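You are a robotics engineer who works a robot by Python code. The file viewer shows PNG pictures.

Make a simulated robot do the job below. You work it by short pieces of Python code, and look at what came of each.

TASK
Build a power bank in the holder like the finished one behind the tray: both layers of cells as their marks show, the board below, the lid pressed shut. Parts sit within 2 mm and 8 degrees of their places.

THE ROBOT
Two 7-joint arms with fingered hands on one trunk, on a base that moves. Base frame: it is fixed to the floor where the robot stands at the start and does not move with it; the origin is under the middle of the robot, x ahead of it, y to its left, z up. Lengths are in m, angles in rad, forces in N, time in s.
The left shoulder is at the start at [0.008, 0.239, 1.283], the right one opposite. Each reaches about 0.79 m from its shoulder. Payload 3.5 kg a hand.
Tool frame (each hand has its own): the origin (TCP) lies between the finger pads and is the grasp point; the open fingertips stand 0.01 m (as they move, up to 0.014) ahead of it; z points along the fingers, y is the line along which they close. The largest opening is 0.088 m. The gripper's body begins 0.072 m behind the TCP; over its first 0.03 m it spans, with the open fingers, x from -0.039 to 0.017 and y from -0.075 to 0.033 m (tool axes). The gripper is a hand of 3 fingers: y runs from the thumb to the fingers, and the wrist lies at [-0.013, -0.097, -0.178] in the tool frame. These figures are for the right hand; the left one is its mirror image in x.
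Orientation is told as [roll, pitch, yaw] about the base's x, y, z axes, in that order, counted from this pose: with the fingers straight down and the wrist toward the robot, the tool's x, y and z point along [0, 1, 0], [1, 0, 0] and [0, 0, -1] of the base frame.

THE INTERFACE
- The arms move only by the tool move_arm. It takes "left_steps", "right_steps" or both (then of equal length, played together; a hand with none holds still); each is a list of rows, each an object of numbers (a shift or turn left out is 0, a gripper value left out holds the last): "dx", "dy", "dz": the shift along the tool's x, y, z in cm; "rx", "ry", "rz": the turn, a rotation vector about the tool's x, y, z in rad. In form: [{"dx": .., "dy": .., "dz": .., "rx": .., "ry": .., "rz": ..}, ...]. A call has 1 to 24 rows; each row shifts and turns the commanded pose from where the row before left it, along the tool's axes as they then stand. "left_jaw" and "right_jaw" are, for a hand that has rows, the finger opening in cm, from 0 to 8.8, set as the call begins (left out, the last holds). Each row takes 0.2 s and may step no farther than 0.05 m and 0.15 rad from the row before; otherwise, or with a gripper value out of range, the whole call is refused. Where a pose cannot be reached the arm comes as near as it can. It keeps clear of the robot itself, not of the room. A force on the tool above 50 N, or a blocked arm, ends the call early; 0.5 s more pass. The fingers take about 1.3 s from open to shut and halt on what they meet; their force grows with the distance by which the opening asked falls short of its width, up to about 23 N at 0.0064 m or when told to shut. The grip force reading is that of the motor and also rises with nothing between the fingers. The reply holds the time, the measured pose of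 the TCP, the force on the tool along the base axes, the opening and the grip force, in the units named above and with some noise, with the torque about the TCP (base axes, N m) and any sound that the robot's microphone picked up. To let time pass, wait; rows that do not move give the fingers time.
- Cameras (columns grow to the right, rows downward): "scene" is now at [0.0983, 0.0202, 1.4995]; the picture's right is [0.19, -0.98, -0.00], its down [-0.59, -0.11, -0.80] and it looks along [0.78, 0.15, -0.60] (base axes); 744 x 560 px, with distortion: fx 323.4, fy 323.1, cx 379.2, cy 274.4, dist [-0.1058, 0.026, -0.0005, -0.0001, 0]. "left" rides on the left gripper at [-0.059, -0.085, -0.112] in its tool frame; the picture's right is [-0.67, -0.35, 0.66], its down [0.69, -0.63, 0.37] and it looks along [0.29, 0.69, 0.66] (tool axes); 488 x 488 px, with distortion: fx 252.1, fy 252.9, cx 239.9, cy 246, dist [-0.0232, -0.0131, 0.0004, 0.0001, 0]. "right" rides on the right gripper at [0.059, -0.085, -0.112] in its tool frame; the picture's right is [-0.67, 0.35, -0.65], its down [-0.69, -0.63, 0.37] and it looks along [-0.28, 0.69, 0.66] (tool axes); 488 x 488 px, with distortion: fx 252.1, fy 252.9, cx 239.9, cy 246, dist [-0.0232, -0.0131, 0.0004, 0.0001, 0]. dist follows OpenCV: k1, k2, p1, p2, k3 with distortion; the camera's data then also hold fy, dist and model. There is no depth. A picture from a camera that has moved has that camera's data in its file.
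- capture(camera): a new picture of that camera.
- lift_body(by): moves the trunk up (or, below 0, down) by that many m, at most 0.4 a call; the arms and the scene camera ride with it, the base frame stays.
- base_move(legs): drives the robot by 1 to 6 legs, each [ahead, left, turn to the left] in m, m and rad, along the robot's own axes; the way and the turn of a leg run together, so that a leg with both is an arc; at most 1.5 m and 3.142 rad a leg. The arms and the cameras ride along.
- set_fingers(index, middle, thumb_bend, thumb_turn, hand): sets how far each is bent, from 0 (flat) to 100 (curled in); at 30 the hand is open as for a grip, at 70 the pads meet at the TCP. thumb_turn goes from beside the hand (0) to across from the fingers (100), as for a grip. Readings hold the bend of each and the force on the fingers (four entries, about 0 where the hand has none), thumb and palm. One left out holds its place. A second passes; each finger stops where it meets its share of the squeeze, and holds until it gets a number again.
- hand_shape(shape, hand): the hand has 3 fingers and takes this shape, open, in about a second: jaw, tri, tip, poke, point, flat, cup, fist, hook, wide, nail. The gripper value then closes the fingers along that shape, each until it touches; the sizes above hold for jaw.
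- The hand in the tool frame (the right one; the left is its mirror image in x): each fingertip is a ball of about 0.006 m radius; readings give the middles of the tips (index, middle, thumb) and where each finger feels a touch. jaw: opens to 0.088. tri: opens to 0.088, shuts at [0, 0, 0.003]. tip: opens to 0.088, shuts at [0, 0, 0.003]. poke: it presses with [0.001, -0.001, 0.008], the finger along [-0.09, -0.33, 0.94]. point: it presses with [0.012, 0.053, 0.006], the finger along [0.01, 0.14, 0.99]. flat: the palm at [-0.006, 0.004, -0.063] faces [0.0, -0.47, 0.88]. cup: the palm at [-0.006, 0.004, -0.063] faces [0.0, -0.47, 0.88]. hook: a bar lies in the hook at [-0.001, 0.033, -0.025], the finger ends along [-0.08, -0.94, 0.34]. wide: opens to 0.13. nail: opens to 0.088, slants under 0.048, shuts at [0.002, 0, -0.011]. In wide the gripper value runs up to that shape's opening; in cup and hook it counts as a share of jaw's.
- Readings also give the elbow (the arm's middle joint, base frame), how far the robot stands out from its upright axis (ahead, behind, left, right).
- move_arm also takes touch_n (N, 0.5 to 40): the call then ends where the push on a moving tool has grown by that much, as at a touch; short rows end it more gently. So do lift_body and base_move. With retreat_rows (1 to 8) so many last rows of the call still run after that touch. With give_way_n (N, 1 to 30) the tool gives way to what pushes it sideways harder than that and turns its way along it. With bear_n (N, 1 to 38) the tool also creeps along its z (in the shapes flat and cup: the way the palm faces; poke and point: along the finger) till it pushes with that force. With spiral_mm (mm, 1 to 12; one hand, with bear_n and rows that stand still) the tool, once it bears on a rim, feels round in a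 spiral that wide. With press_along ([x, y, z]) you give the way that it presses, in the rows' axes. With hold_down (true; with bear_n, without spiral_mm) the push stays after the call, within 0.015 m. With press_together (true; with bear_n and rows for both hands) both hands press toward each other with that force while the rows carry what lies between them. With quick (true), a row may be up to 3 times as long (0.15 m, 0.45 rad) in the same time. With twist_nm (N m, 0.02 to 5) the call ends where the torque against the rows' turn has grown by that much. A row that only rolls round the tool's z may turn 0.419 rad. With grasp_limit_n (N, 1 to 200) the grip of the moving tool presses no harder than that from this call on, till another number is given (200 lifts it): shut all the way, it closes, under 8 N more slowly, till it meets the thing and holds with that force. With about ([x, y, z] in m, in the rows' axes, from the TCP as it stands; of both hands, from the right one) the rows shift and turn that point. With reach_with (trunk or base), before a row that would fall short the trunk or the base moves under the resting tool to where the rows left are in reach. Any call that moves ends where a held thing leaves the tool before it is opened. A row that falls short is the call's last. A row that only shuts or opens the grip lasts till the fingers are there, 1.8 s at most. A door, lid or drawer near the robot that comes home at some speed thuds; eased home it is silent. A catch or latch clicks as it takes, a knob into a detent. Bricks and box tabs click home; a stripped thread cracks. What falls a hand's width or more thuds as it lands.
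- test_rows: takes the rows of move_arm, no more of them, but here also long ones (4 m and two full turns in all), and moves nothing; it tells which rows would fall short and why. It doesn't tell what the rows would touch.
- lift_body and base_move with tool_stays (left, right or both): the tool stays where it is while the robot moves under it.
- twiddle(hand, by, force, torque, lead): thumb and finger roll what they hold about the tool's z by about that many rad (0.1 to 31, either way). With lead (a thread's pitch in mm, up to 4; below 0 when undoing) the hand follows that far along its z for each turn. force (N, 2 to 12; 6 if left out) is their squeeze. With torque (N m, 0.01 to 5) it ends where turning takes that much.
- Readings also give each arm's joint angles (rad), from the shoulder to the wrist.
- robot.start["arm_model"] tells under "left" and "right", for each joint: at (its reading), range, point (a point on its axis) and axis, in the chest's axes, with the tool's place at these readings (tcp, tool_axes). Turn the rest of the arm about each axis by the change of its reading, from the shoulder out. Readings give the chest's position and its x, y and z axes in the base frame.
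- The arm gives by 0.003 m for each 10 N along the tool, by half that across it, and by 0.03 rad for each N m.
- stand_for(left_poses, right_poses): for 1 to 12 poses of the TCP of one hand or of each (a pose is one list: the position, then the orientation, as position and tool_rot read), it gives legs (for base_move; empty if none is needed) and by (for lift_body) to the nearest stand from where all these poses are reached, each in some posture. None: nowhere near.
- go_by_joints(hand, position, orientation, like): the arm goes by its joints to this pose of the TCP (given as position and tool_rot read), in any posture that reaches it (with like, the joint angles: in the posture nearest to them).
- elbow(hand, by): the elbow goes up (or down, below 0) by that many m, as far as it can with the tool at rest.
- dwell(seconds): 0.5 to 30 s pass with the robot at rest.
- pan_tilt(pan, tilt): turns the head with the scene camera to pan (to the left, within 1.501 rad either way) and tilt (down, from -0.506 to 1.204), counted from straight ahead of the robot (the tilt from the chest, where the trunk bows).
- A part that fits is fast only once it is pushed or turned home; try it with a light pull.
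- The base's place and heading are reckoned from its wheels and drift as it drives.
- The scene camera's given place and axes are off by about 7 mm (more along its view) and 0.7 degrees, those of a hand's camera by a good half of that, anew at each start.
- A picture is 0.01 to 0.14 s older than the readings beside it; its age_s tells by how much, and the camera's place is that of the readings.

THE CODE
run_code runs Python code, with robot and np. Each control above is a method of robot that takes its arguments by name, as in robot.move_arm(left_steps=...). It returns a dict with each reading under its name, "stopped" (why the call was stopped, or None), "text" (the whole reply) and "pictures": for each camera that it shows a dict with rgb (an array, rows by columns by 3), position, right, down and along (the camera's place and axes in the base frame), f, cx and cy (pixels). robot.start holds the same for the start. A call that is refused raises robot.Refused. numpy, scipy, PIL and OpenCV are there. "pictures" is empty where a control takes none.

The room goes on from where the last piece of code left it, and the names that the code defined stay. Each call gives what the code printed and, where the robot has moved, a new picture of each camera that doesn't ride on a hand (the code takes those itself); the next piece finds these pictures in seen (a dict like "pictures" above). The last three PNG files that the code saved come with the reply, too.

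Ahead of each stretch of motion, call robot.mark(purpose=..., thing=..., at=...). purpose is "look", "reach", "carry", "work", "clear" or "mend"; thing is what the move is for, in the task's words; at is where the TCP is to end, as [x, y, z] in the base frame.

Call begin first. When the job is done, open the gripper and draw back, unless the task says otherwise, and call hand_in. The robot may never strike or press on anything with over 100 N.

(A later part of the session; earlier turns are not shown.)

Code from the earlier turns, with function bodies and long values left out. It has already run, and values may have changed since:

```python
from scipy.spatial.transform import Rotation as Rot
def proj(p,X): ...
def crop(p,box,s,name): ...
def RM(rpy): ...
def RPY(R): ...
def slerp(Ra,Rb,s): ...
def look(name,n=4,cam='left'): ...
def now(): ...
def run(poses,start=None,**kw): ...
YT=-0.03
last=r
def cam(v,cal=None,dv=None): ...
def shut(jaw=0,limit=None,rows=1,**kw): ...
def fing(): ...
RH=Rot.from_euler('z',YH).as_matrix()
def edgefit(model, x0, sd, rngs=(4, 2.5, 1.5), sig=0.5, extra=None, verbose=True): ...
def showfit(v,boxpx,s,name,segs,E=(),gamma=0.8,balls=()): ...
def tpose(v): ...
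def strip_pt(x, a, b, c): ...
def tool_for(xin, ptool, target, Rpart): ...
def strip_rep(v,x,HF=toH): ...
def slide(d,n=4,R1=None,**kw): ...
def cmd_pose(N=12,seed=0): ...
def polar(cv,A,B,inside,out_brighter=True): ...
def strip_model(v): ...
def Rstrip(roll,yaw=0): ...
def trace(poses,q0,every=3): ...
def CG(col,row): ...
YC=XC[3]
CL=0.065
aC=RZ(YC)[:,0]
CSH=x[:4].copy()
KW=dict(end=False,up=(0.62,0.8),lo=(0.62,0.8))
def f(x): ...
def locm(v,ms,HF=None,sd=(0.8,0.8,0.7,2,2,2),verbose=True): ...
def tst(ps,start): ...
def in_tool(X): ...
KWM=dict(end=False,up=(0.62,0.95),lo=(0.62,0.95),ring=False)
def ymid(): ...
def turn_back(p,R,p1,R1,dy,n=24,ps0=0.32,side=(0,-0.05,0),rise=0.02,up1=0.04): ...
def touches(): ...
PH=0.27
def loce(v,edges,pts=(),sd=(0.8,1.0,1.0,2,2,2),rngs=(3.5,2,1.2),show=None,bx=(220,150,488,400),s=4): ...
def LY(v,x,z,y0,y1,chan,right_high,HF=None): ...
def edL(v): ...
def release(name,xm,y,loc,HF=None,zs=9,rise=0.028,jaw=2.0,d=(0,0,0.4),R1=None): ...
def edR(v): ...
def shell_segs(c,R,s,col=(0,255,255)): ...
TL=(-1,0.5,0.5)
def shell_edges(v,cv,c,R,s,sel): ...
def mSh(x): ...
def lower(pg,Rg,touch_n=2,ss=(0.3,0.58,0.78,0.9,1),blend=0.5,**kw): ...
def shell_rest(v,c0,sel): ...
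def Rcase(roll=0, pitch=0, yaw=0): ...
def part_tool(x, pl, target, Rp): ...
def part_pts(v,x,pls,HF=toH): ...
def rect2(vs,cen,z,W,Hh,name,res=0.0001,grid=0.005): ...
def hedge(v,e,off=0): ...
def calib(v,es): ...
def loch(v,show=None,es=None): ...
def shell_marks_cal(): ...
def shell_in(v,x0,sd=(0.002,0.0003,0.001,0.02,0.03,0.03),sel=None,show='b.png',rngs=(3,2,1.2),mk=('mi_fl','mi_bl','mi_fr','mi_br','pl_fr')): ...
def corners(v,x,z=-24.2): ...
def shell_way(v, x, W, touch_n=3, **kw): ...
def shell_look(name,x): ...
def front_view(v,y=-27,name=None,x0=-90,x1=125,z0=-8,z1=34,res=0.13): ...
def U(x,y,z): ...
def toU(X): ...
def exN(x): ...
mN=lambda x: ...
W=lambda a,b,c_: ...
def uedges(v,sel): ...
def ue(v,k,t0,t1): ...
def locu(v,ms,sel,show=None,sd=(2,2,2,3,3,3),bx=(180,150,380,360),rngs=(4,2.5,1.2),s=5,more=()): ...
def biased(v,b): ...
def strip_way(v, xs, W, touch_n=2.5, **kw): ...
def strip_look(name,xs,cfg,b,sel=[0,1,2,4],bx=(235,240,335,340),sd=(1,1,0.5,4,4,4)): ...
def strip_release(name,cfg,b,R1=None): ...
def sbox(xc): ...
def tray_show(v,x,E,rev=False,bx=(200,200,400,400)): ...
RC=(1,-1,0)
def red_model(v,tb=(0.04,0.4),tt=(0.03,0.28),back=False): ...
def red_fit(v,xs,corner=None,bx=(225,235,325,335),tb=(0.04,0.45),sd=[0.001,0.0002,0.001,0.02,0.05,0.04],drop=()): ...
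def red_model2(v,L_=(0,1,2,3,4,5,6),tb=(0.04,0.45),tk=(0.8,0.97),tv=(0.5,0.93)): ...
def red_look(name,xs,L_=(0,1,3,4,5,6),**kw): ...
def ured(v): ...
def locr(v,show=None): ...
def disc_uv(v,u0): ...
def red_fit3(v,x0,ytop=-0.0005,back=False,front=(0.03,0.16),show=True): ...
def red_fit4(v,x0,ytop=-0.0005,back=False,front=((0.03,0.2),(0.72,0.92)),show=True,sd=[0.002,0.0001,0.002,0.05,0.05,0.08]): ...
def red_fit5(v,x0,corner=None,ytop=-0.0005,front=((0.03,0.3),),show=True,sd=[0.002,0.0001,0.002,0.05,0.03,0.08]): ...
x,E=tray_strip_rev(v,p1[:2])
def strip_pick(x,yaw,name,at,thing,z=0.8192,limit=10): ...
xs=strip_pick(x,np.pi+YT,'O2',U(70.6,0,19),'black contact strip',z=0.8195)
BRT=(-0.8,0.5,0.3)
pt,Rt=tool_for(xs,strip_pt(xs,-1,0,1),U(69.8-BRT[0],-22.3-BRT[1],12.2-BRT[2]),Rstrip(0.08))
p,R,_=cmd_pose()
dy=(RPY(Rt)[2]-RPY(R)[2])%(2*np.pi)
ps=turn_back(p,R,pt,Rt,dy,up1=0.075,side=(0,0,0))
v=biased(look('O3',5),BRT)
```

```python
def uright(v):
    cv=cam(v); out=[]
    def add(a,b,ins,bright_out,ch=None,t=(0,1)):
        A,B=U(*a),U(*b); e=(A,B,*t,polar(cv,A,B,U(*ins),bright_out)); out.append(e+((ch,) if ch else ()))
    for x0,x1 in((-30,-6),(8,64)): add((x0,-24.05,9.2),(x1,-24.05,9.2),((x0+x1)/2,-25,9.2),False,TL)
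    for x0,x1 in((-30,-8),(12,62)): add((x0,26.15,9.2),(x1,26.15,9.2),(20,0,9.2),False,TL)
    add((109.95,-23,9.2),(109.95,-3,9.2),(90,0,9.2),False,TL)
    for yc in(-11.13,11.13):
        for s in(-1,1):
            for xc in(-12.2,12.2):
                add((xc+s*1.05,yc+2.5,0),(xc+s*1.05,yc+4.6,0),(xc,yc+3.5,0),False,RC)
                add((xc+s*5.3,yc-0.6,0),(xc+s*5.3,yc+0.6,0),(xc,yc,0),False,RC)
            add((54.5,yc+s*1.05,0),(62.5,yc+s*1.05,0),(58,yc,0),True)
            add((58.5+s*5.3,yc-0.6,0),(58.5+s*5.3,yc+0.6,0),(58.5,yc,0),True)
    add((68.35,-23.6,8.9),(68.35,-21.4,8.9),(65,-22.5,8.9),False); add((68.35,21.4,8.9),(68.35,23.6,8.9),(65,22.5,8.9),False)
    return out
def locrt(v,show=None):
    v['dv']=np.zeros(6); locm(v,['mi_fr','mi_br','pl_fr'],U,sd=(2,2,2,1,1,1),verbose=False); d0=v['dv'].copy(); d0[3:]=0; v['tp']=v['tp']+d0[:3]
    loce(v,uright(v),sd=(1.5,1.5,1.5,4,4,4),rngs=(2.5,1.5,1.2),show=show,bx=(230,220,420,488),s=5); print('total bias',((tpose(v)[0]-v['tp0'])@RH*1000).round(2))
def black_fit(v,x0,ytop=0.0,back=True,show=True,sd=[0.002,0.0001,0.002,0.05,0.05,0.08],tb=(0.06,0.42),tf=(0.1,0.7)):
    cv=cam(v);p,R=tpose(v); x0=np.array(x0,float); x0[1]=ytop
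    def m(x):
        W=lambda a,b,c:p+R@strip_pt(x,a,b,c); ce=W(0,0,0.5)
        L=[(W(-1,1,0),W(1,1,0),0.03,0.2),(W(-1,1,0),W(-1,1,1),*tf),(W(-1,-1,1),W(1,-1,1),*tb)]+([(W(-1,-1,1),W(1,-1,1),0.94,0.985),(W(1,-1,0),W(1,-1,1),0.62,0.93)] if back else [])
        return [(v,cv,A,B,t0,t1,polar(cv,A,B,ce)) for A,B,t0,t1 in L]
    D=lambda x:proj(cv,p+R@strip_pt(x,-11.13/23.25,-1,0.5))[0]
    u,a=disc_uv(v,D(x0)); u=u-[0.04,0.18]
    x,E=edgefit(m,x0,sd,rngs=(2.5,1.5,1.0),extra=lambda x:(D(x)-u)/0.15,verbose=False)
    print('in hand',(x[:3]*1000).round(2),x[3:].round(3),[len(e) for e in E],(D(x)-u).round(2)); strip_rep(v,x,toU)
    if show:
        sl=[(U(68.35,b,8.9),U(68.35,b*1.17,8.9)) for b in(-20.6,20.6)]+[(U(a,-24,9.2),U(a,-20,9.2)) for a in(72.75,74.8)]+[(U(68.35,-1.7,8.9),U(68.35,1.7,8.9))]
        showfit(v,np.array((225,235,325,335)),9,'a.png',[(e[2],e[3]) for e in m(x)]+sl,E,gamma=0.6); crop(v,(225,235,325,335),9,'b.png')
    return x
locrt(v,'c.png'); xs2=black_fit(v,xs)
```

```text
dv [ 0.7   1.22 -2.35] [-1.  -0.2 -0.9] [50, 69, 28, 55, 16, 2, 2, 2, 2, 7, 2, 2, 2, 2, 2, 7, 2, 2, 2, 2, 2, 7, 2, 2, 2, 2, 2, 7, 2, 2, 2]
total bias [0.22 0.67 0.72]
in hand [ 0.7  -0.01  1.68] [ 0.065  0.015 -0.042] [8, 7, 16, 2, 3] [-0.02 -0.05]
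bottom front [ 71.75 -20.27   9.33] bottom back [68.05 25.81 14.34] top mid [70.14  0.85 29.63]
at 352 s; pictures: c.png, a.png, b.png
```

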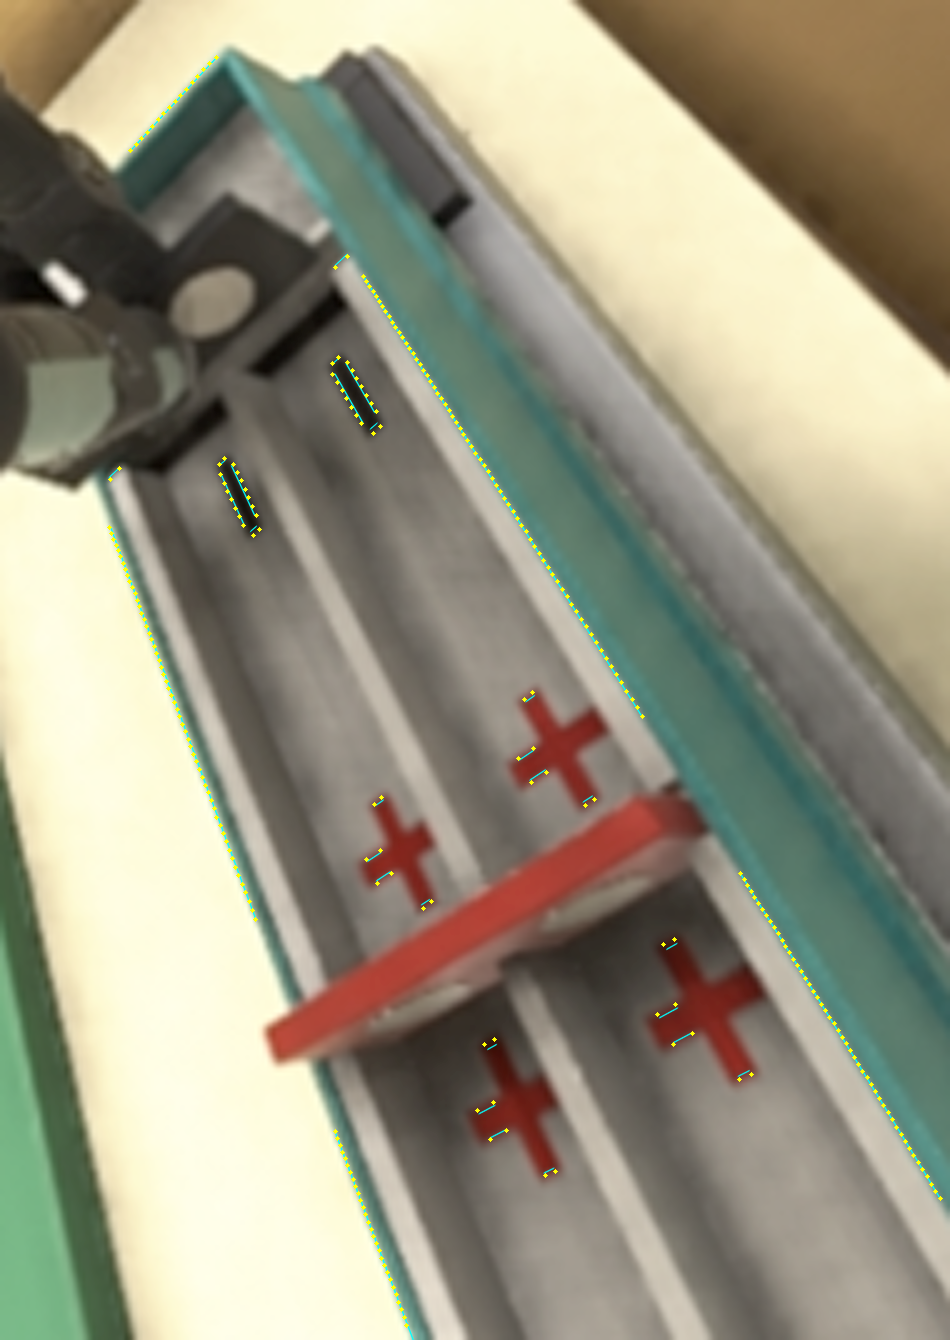

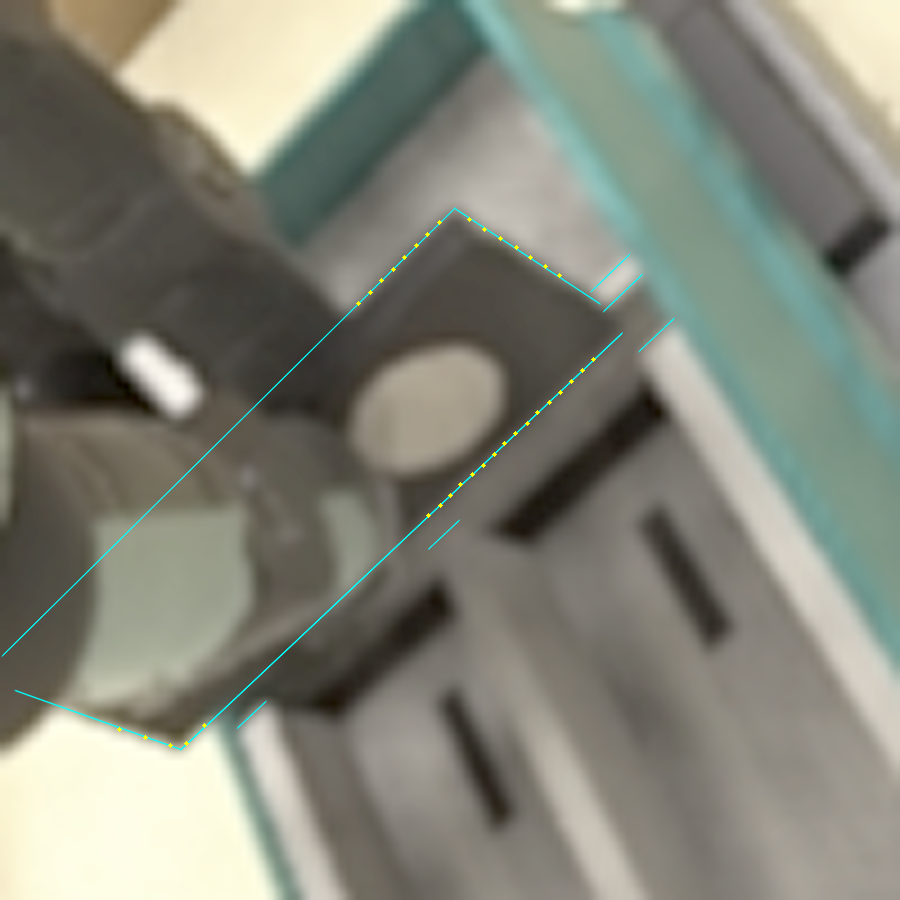

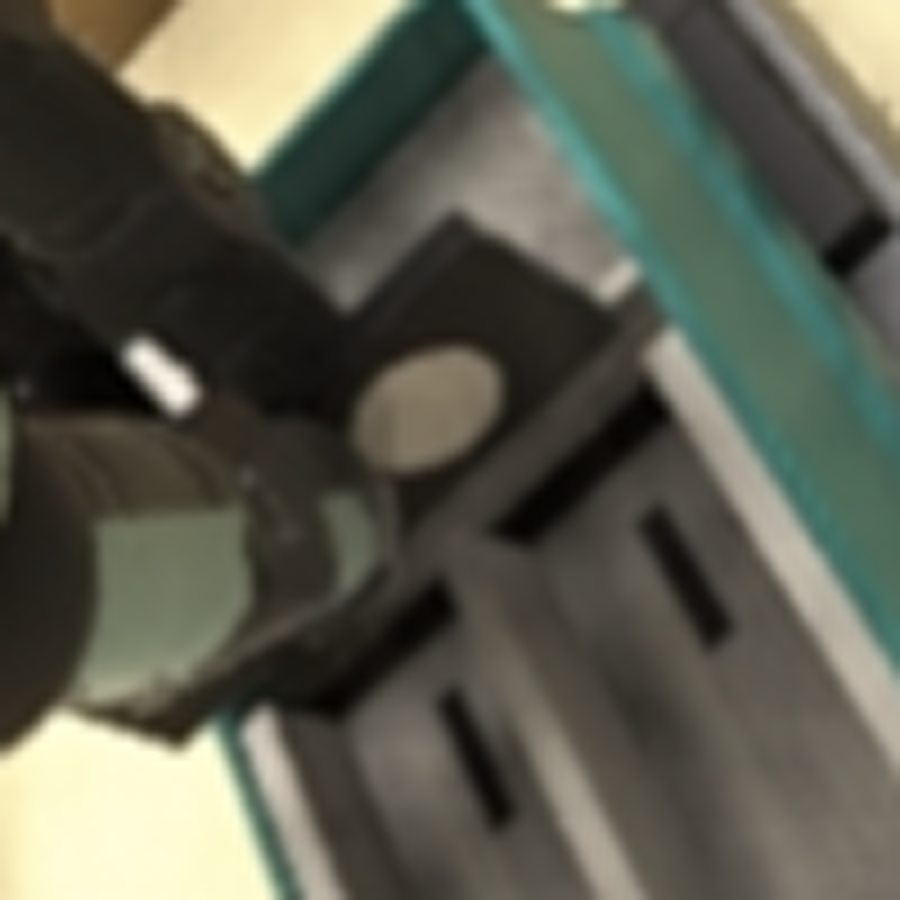

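```python
strip_way(v,xs2,[(-1,71.2,-19.8,10.2,0.11,0.055),(-1,70.1,-19.3,10.0,0.115,0.005),(-1,70.0,-19.1,8.6,0.12,-0.005),(-1,70.3,-19.1,7.2,0.12,-0.005)],touch_n=2)
v=biased(look('O4',5),(0.2,0.7,0.7)); locrt(v); xs3=black_fit(v,xs2)
```

```text
t 353.6 stop: None p [0.4466 0.638  0.8599] rpy [ 0.1133 -0.0611 -0.1384] F [-0.5, -0.6, -0.2] M [0.01, -0.01, 0.03] w 0.0016 g 10.2 elb [0.0646, 0.7252, 1.0683]
   > left_touch: [[-0.0053, 0.0016, 0.0032], [0.0094, 0.0015, 0.0025], [-0.001, -0.0015, 0.0022]]
tips [[-0.0056, 0.0047, 0.0035], [0.0095, 0.0049, 0.0035], [-0.0014, -0.006, 0.0018]] ff [5.4, 2.8, 0.0, 0.0, 8.2, 0.0] q [1.049, 0.805, -1.157, 1.84, 1.093, -0.986, 0.616]
dv [ 0.11  0.32 -0.43] [-0.2  0.1 -0.7] [53, 69, 27, 57, 17, 3, 2, 2, 2, 7, 2, 2, 2, 2, 2, 7, 2, 2, 2, 2, 2, 7, 2, 2, 2, 2, 2, 7, 2, 2, 2]
total bias [0.13 0.41 1.52]
in hand [ 0.7  -0.    1.75] [ 0.064  0.017 -0.047] [8, 7, 16, 2, 3] [-0.04 -0.  ]
bottom front [ 72.36 -18.73   6.98] bottom back [72.43 27.38 12.93] top mid [72.33  2.04 27.71]
at 354 s; pictures: scene, a.png, b.png
```

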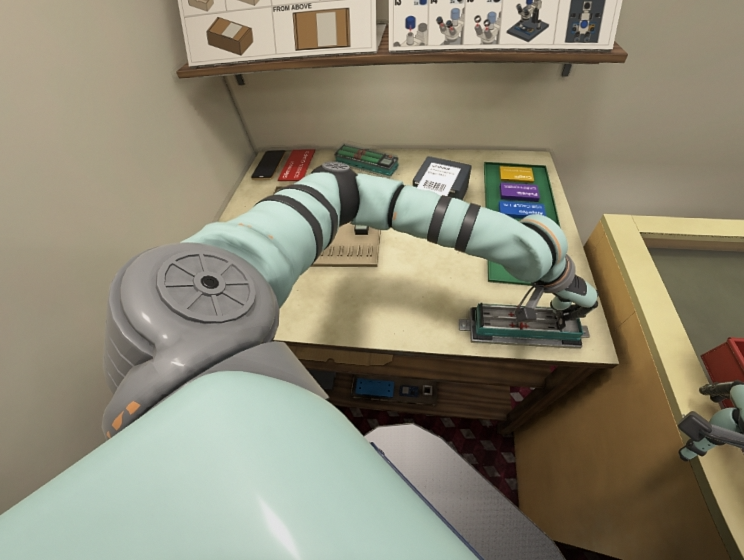

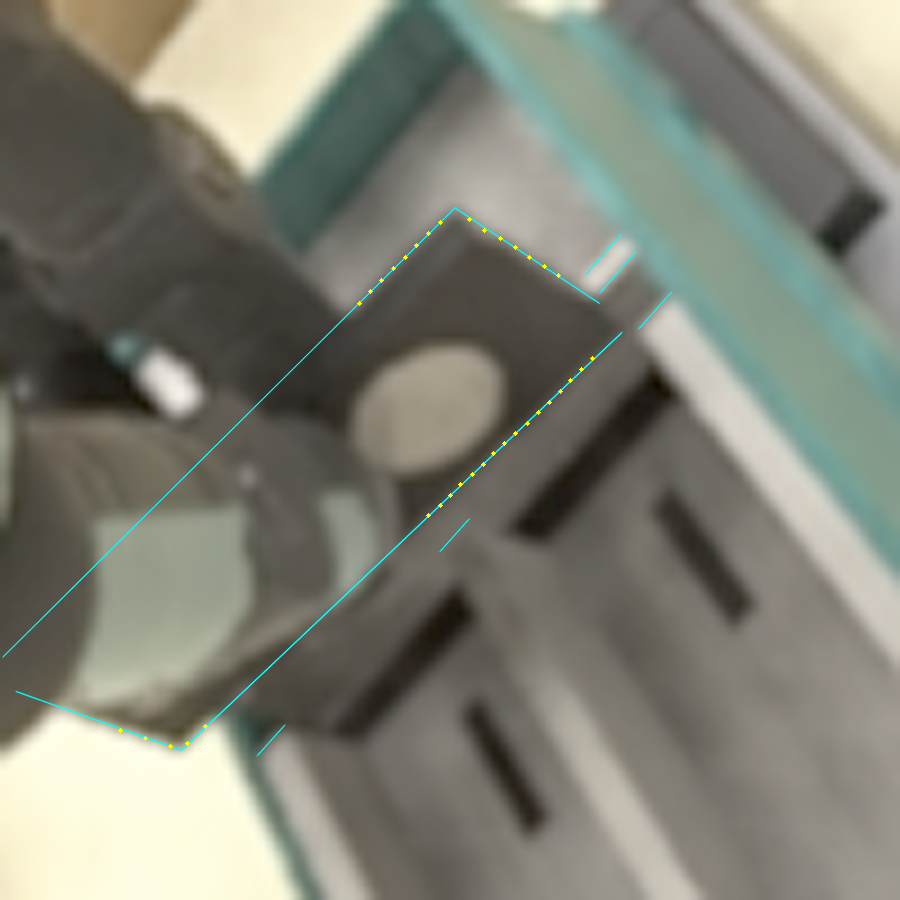

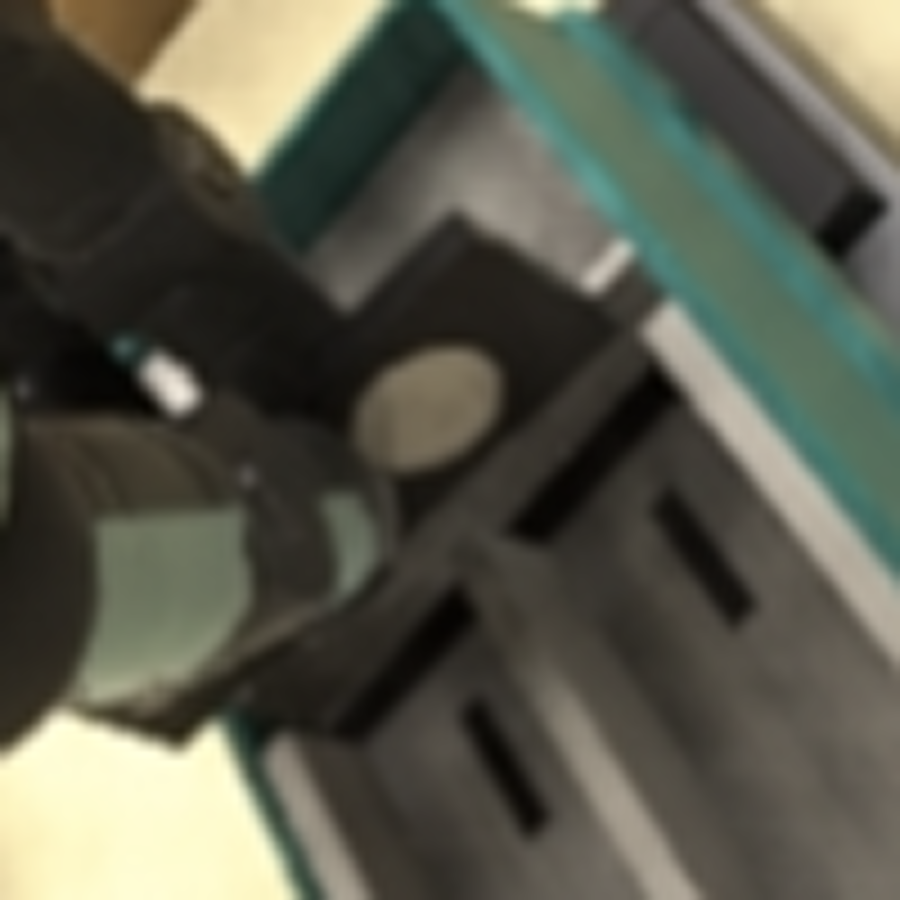

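```python
xs3=black_fit(v,xs3+np.array([-0.0008,0,-0.0016,0,0,0]),ytop=-0.0012)
xf=black_fit(v,xs3,ytop=-0.0006,sd=[0.003,0.003,0.003,0.1,0.1,0.1],show=False)
pc,Rc,e=cmd_pose(); p,R=now(); print((pc-p)@RH*1000, Rot.from_matrix(Rc@R.T).as_rotvec())
```

```text
in hand [ 0.24 -1.19  0.29] [ 0.048  0.002 -0.035] [8, 7, 16, 2, 3] [-0.05  0.09]
bottom front [ 71.05 -19.58   8.61] bottom back [71.68 26.62 13.9 ] top mid [71.03  1.49 29.04]
in hand [ 0.49 -0.54  1.09] [ 0.056  0.01  -0.041] [8, 7, 16, 2, 3] [-0.05  0.04]
bottom front [ 71.77 -19.12   7.73] bottom back [72.1  27.04 13.36] top mid [71.74  1.79 28.31]
[-0.524  -0.9743  2.7274] [-0.0002 -0.0021 -0.0005]
at 354 s; pictures: scene, a.png, b.png
```

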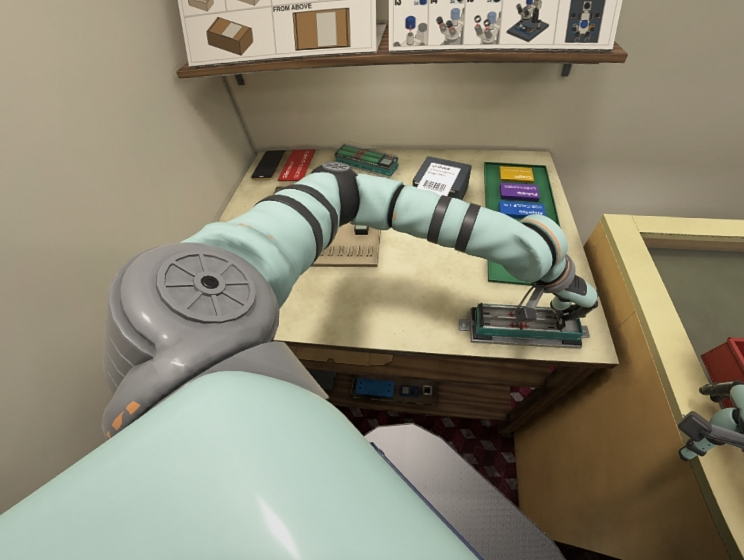

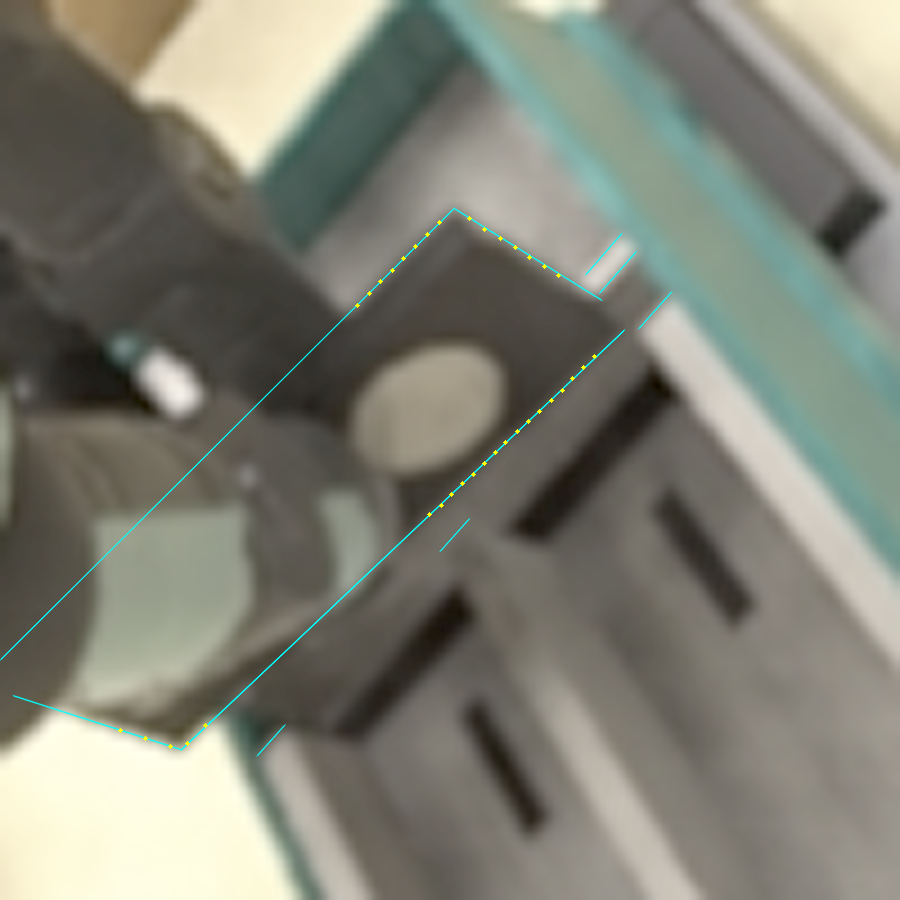

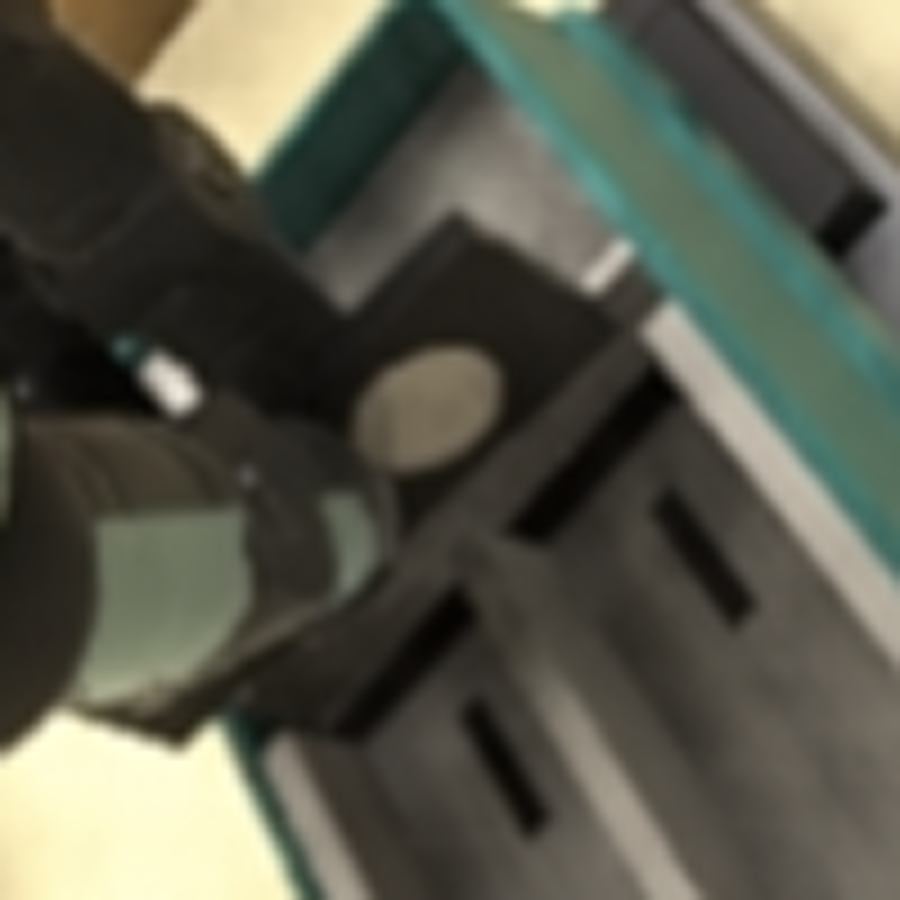

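```python
strip_way(v,xs3,[(-1,70.5,-19.3,8.3,0.115,-0.008),(-1,70.5,-19.3,6.9,0.12,-0.008),(-1,70.8,-20.3,6.6,0.12,-0.004),(-1,70.8,-21.6,6.5,0.115,0),(-1,70.7,-22.9,6.5,0.11,0)],touch_n=2)
v=biased(look('O5',5),(0.2,0.7,0.7)); locrt(v); xs4=black_fit(v,xs3,ytop=-0.0012,tb=(0.14,0.42),tf=(0.1,0.55))
```

```text
t 355.3 stop: stopped in row 5 (left hand): the force on the tool changed by as much as was asked; the commanded pose now lies on the row's line, as far along as the tool got p [0.4458 0.6357 0.858 ] rpy [ 0.1105 -0.0429 -0.122 ] F [-0.8, 1.0, 0.8] M [0.04, 0.04, -0.01] w 0.0022 g 9.5 elb [0.0661, 0.7233, 1.0722]
   > left_touch: [[-0.0052, 0.001, 0.0029], [0.0071, 0.0007, 0.0019], [0.0003, -0.0028, 0.0019]]
   > stopped in row 5 (left hand): the force on the tool changed by as much as was asked; the commanded pose now lies on the row's line, as far along as the tool got
tips [[-0.0056, 0.0047, 0.0035], [0.0081, 0.0054, 0.0022], [-0.0001, -0.006, 0.0023]] ff [5.2, 3.4, 0.0, 0.1, 8.7, 0.1] q [1.052, 0.796, -1.161, 1.84, 1.093, -1.014, 0.648]
dv [ 0.27  0.42 -0.81] [-0.8 -0.4 -0.4] [52, 69, 27, 57, 17, 2, 2, 2, 2, 7, 2, 2, 2, 2, 2, 7, 2, 2, 2, 2, 2, 7, 2, 2, 2, 2, 2, 7, 2, 2, 2]
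total bias [-0.17  1.43  1.38]
in hand [ 0.6  -1.2   0.35] [ 0.032  0.057 -0.015] [8, 5, 13, 2, 3] [-0.01  0.05]
bottom front [ 69.99 -19.48   5.52] bottom back [70.8  26.37 13.22] top mid [70.1   0.48 27.02]
at 355 s; pictures: scene, a.png, b.png
```

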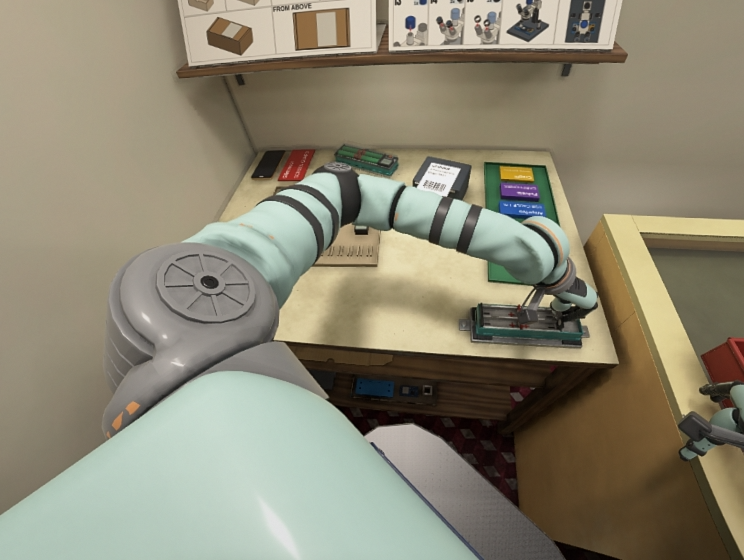

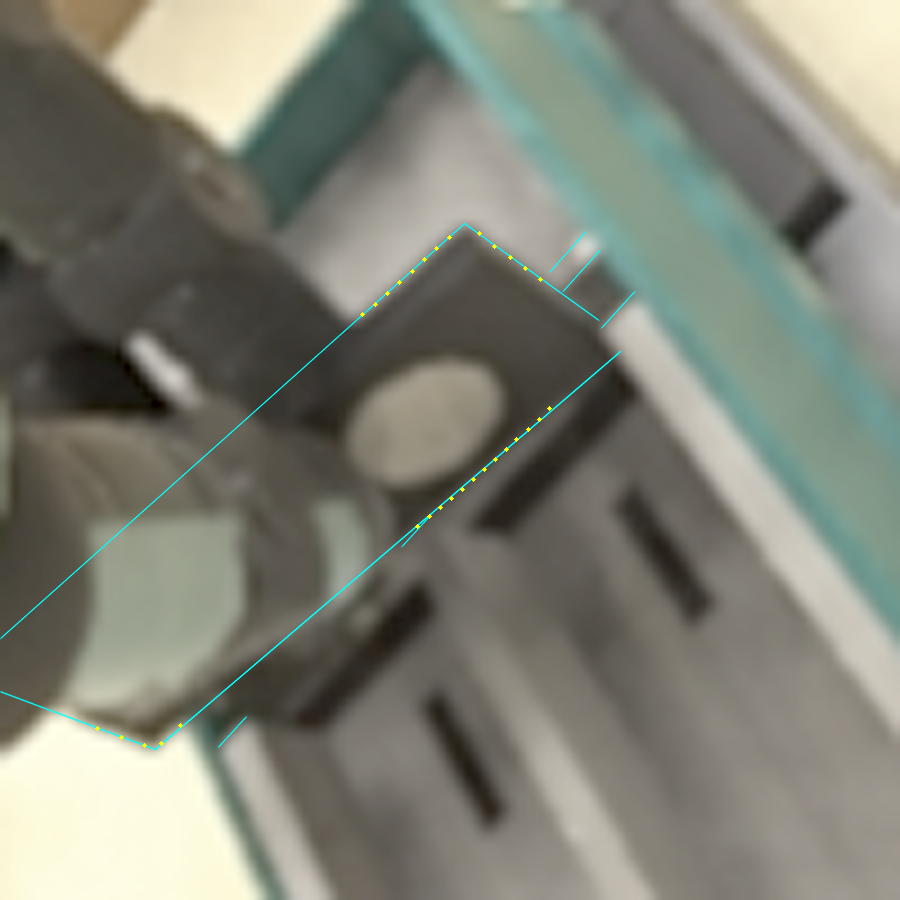

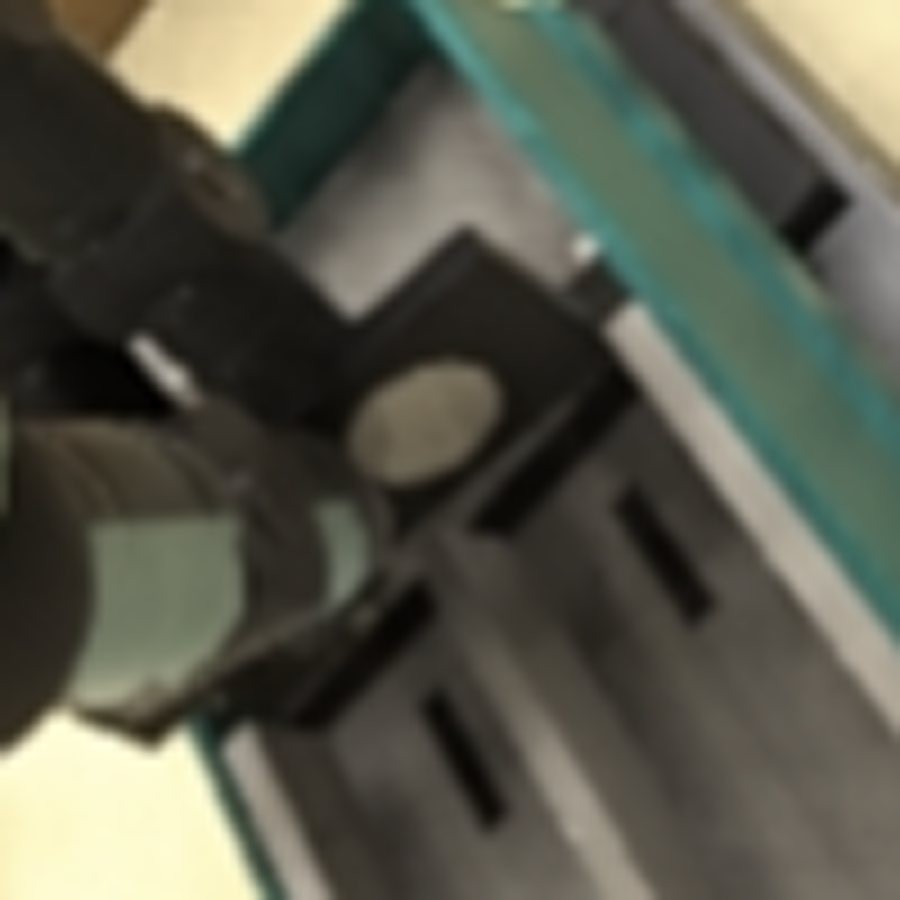

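```python
strip_way(v,xs4,[(-1,70.3,-18.5,5.6,0.15,-0.005),(-1,71.6,-18.7,5.7,0.14,0.022),(-1,71.7,-20.0,5.8,0.135,0.022),(-1,71.7,-21.4,6.0,0.125,0.022),(-1,71.5,-22.8,6.2,0.11,0.016)],touch_n=3)
v=biased(look('O6',5),(0.2,0.7,0.7)); locrt(v); xs5=black_fit(v,xs4,ytop=-0.0012,tb=(0.14,0.42),tf=(0.1,0.55))
```

```text
t 356.6 stop: None p [0.447  0.6341 0.8587] rpy [ 0.0565 -0.0323 -0.083 ] F [0.5, 1.5, 0.4] M [0.0, 0.02, 0.0] w 0.0022 g 10.0 elb [0.0687, 0.7236, 1.0698]
   > left_touch: [[-0.0052, 0.0013, 0.0031], [0.0081, 0.0007, 0.0018], [0.0, -0.0027, 0.0025]]
tips [[-0.0056, 0.0047, 0.0035], [0.0081, 0.0054, 0.0022], [0.0001, -0.0066, 0.0016]] ff [5.4, 3.1, 0.0, 0.0, 8.4, 0.0] q [1.056, 0.789, -1.155, 1.822, 1.138, -1.021, 0.675]
dv [ 0.4   0.42 -0.77] [-0.   0.3 -0.6] [51, 70, 23, 57, 16, 2, 2, 2, 2, 7, 2, 2, 2, 2, 2, 7, 2, 2, 2, 2, 2, 7, 2, 2, 2, 2, 2, 7, 2, 2, 2]
total bias [-0.6   0.53  0.29]
in hand [ 0.28 -1.2   0.37] [ 0.035  0.086 -0.022] [8, 5, 13, 1, 3] [-0.07  0.04]
bottom front [ 71.41 -22.75   5.6 ] bottom back [70.27 23.27 12.19] top mid [70.92 -2.28 26.61]
at 357 s; pictures: scene, a.png, b.png
```

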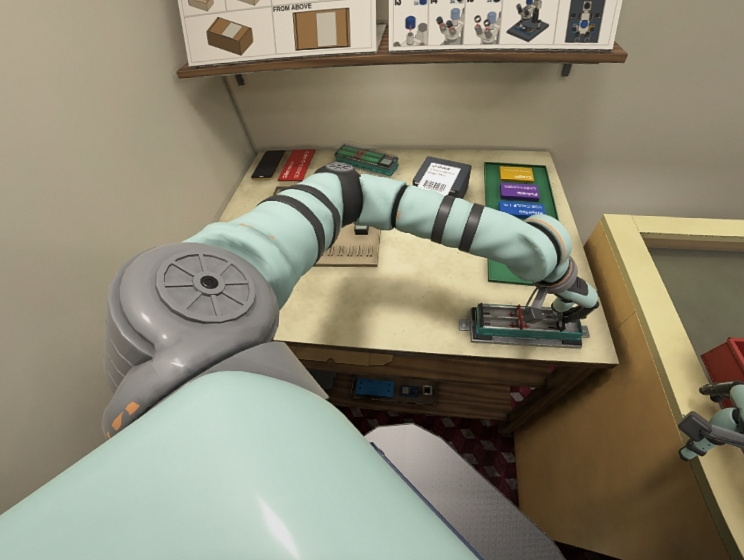

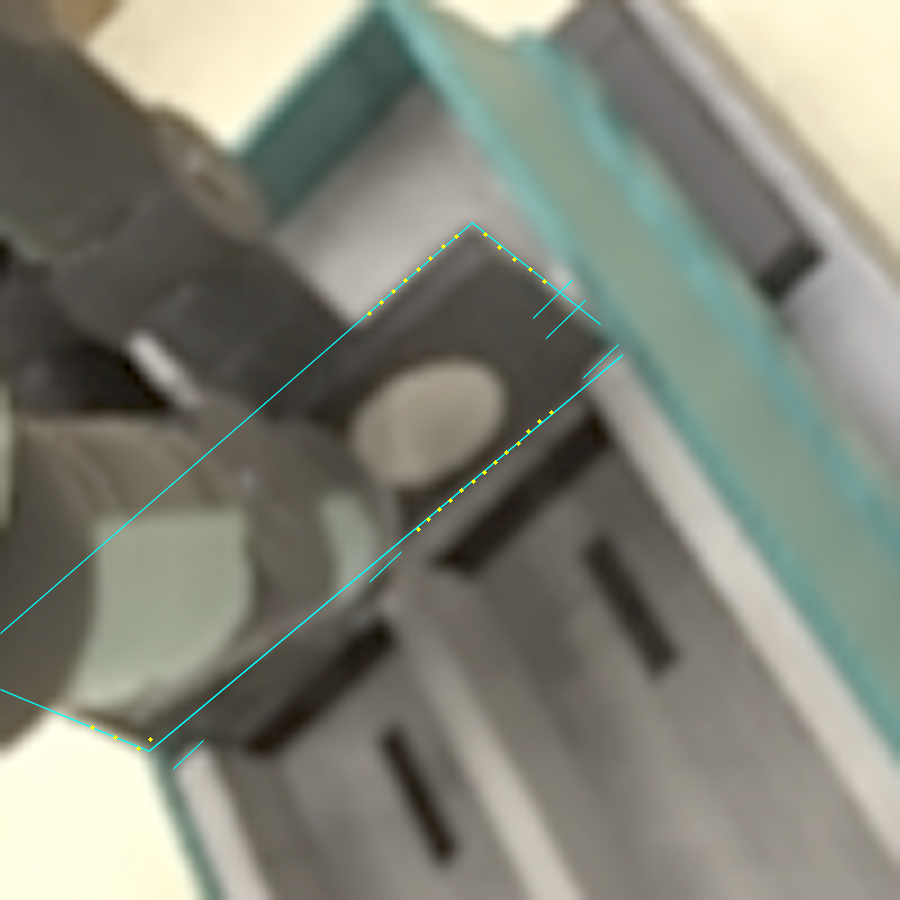

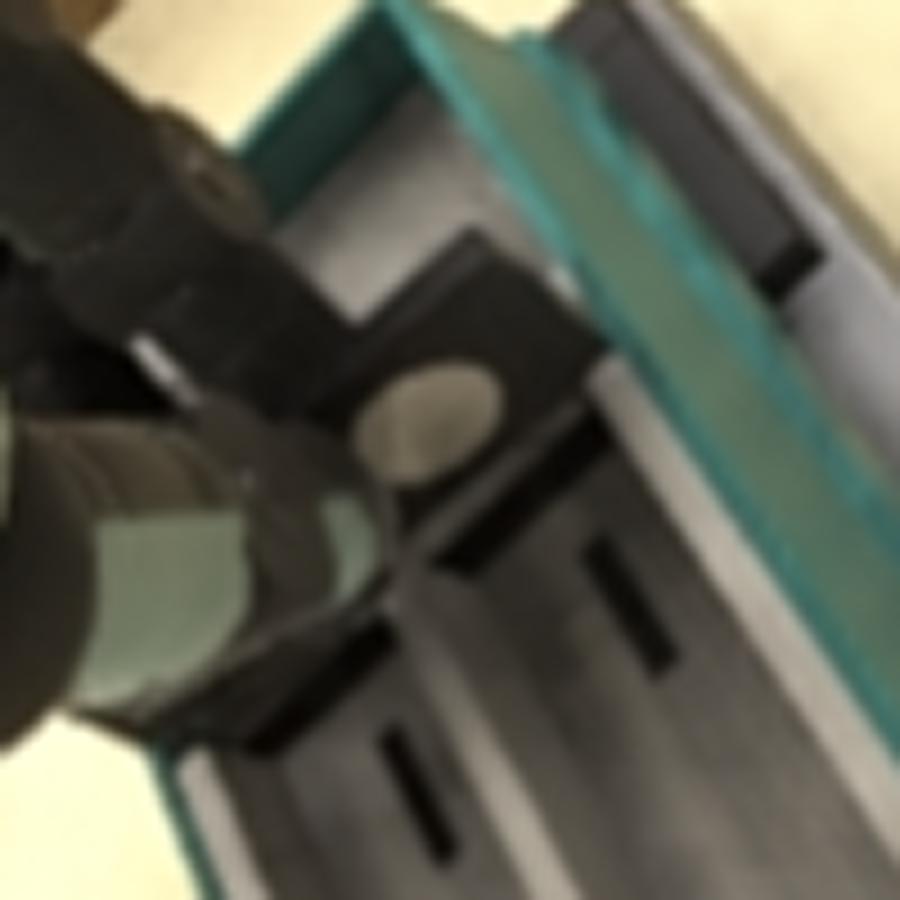

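```python
strip_way(v,xs5,[(1,71.2,23.4,11.6,0.13,-0.004),(1,71.3,23.3,10.0,0.1,-0.008),(1,71.3,23.2,8.4,0.07,-0.008),(1,71.2,23.2,6.8,0.04,-0.006),(1,71.0,23.3,5.0,0.015,-0.003),(1,70.9,23.4,3.0,0,0),(1,70.9,23.4,1.2,0,0)],touch_n=3.5)
v=biased(look('O7',5),(0.2,0.7,0.7)); locrt(v); print(toU(tpose(v)[0])); crop(v,(225,235,325,335),9,'b.png')
```

```text
t 358.3 stop: None p [0.4454 0.6356 0.8514] rpy [-0.0876 -0.0353 -0.1017] F [0.1, 0.9, 0.2] M [0.02, 0.01, -0.02] w 0.0017 g 9.8 elb [0.0666, 0.7236, 1.0731]
   > left_touch: [[-0.005, 0.0009, 0.0035], [0.0088, 0.0013, 0.0027], [0.0001, -0.0034, 0.002]]
tips [[-0.0056, 0.0047, 0.0035], [0.0081, 0.0054, 0.0022], [0.0001, -0.0066, 0.0016]] ff [5.3, 3.2, 0.1, 0.1, 8.4, 0.0] q [1.054, 0.801, -1.152, 1.726, 1.351, -0.899, 0.476]
dv [ 0.22 -0.29  0.92] [ 0.1 -0.2  0.5] [53, 71, 21, 59, 14, 3, 2, 2, 2, 7, 2, 3, 2, 2, 2, 7, 2, 2, 2, 2, 2, 7, 2, 2, 2, 2, 2, 7, 2, 2, 2]
total bias [1.15 1.32 0.11]
[72.1493 -0.4586 19.4487]
at 358 s; pictures: scene, b.png
```

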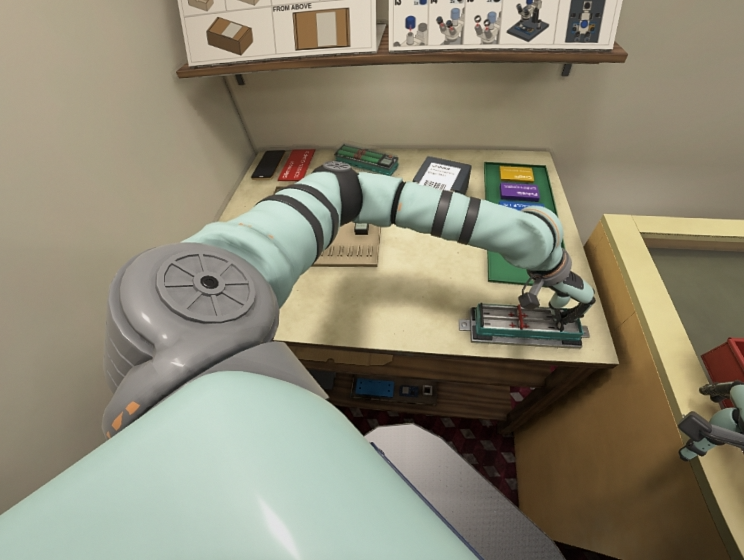

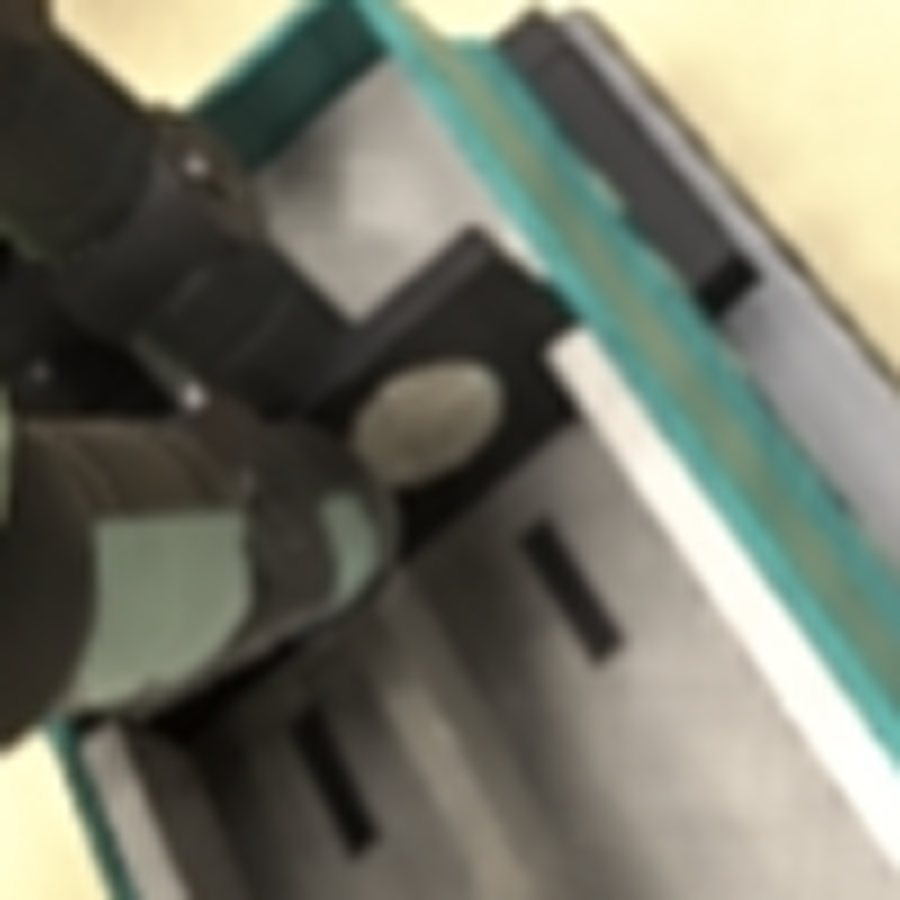

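```python
p,R=now(); R1=RM([0,0,-0.15])
robot.mark(purpose='clear',thing='black contact strip',at=(p+[0,0,0.026]).round(4).tolist())
run([(p,R)]*3+[(p+[0,0,0.026*s],slerp(R,R1,s*s)) for s in(0.12,0.45,0.8,1)],(p,R),left_jaw=0.9)
v=biased(look('O8',5),BRT); locrt(v)
showfit(v,np.array((235,240,355,360)),8,'a.png',sbox(70.6)); crop(v,(235,240,355,360),8,'b.png')
print(KW,KWM,CL,CSH,PH,YC,aC,[CG(c_,r_) for c_,r_ in((1,0),(1,1),(1,2),(1,3),(0,3))])
```

```text
t 360.8 stop: None p [0.4474 0.6361 0.8766] rpy [ 0.0037  0.0026 -0.1509] F [-0.3, -0.3, 0.8] M [0.03, -0.02, 0.0] w 0.009 g 0.1 elb [0.0744, 0.7305, 1.0923]
dv [ 0.01 -0.2   1.47] [-0.1  0.2 -0.6] [45, 66, 32, 54, 16, 2, 2, 2, 2, 7, 2, 2, 2, 2, 2, 7, 2, 2, 2, 2, 2, 7, 2, 2, 2, 2, 2, 7, 2, 2, 2]
total bias [-0.61  1.39  0.39]
{'end': False, 'up': (0.62, 0.8), 'lo': (0.62, 0.8)} {'end': False, 'up': (0.62, 0.95), 'lo': (0.62, 0.95), 'ring': False} 0.065 [0.0241 0.0302 0.0071 0.009 ] 0.27 -0.03492725206610112 [ 0.9994 -0.0349 -0.    ] [array([-0.1633,  0.8406,  0.8104]), array([-0.1622,  0.8728,  0.8104]), array([-0.1611,  0.905 ,  0.8104]), array([-0.16  ,  0.9372,  0.8104]), array([-0.0846,  0.9346,  0.8104])]
at 361 s; pictures: scene, a.png, b.png
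```

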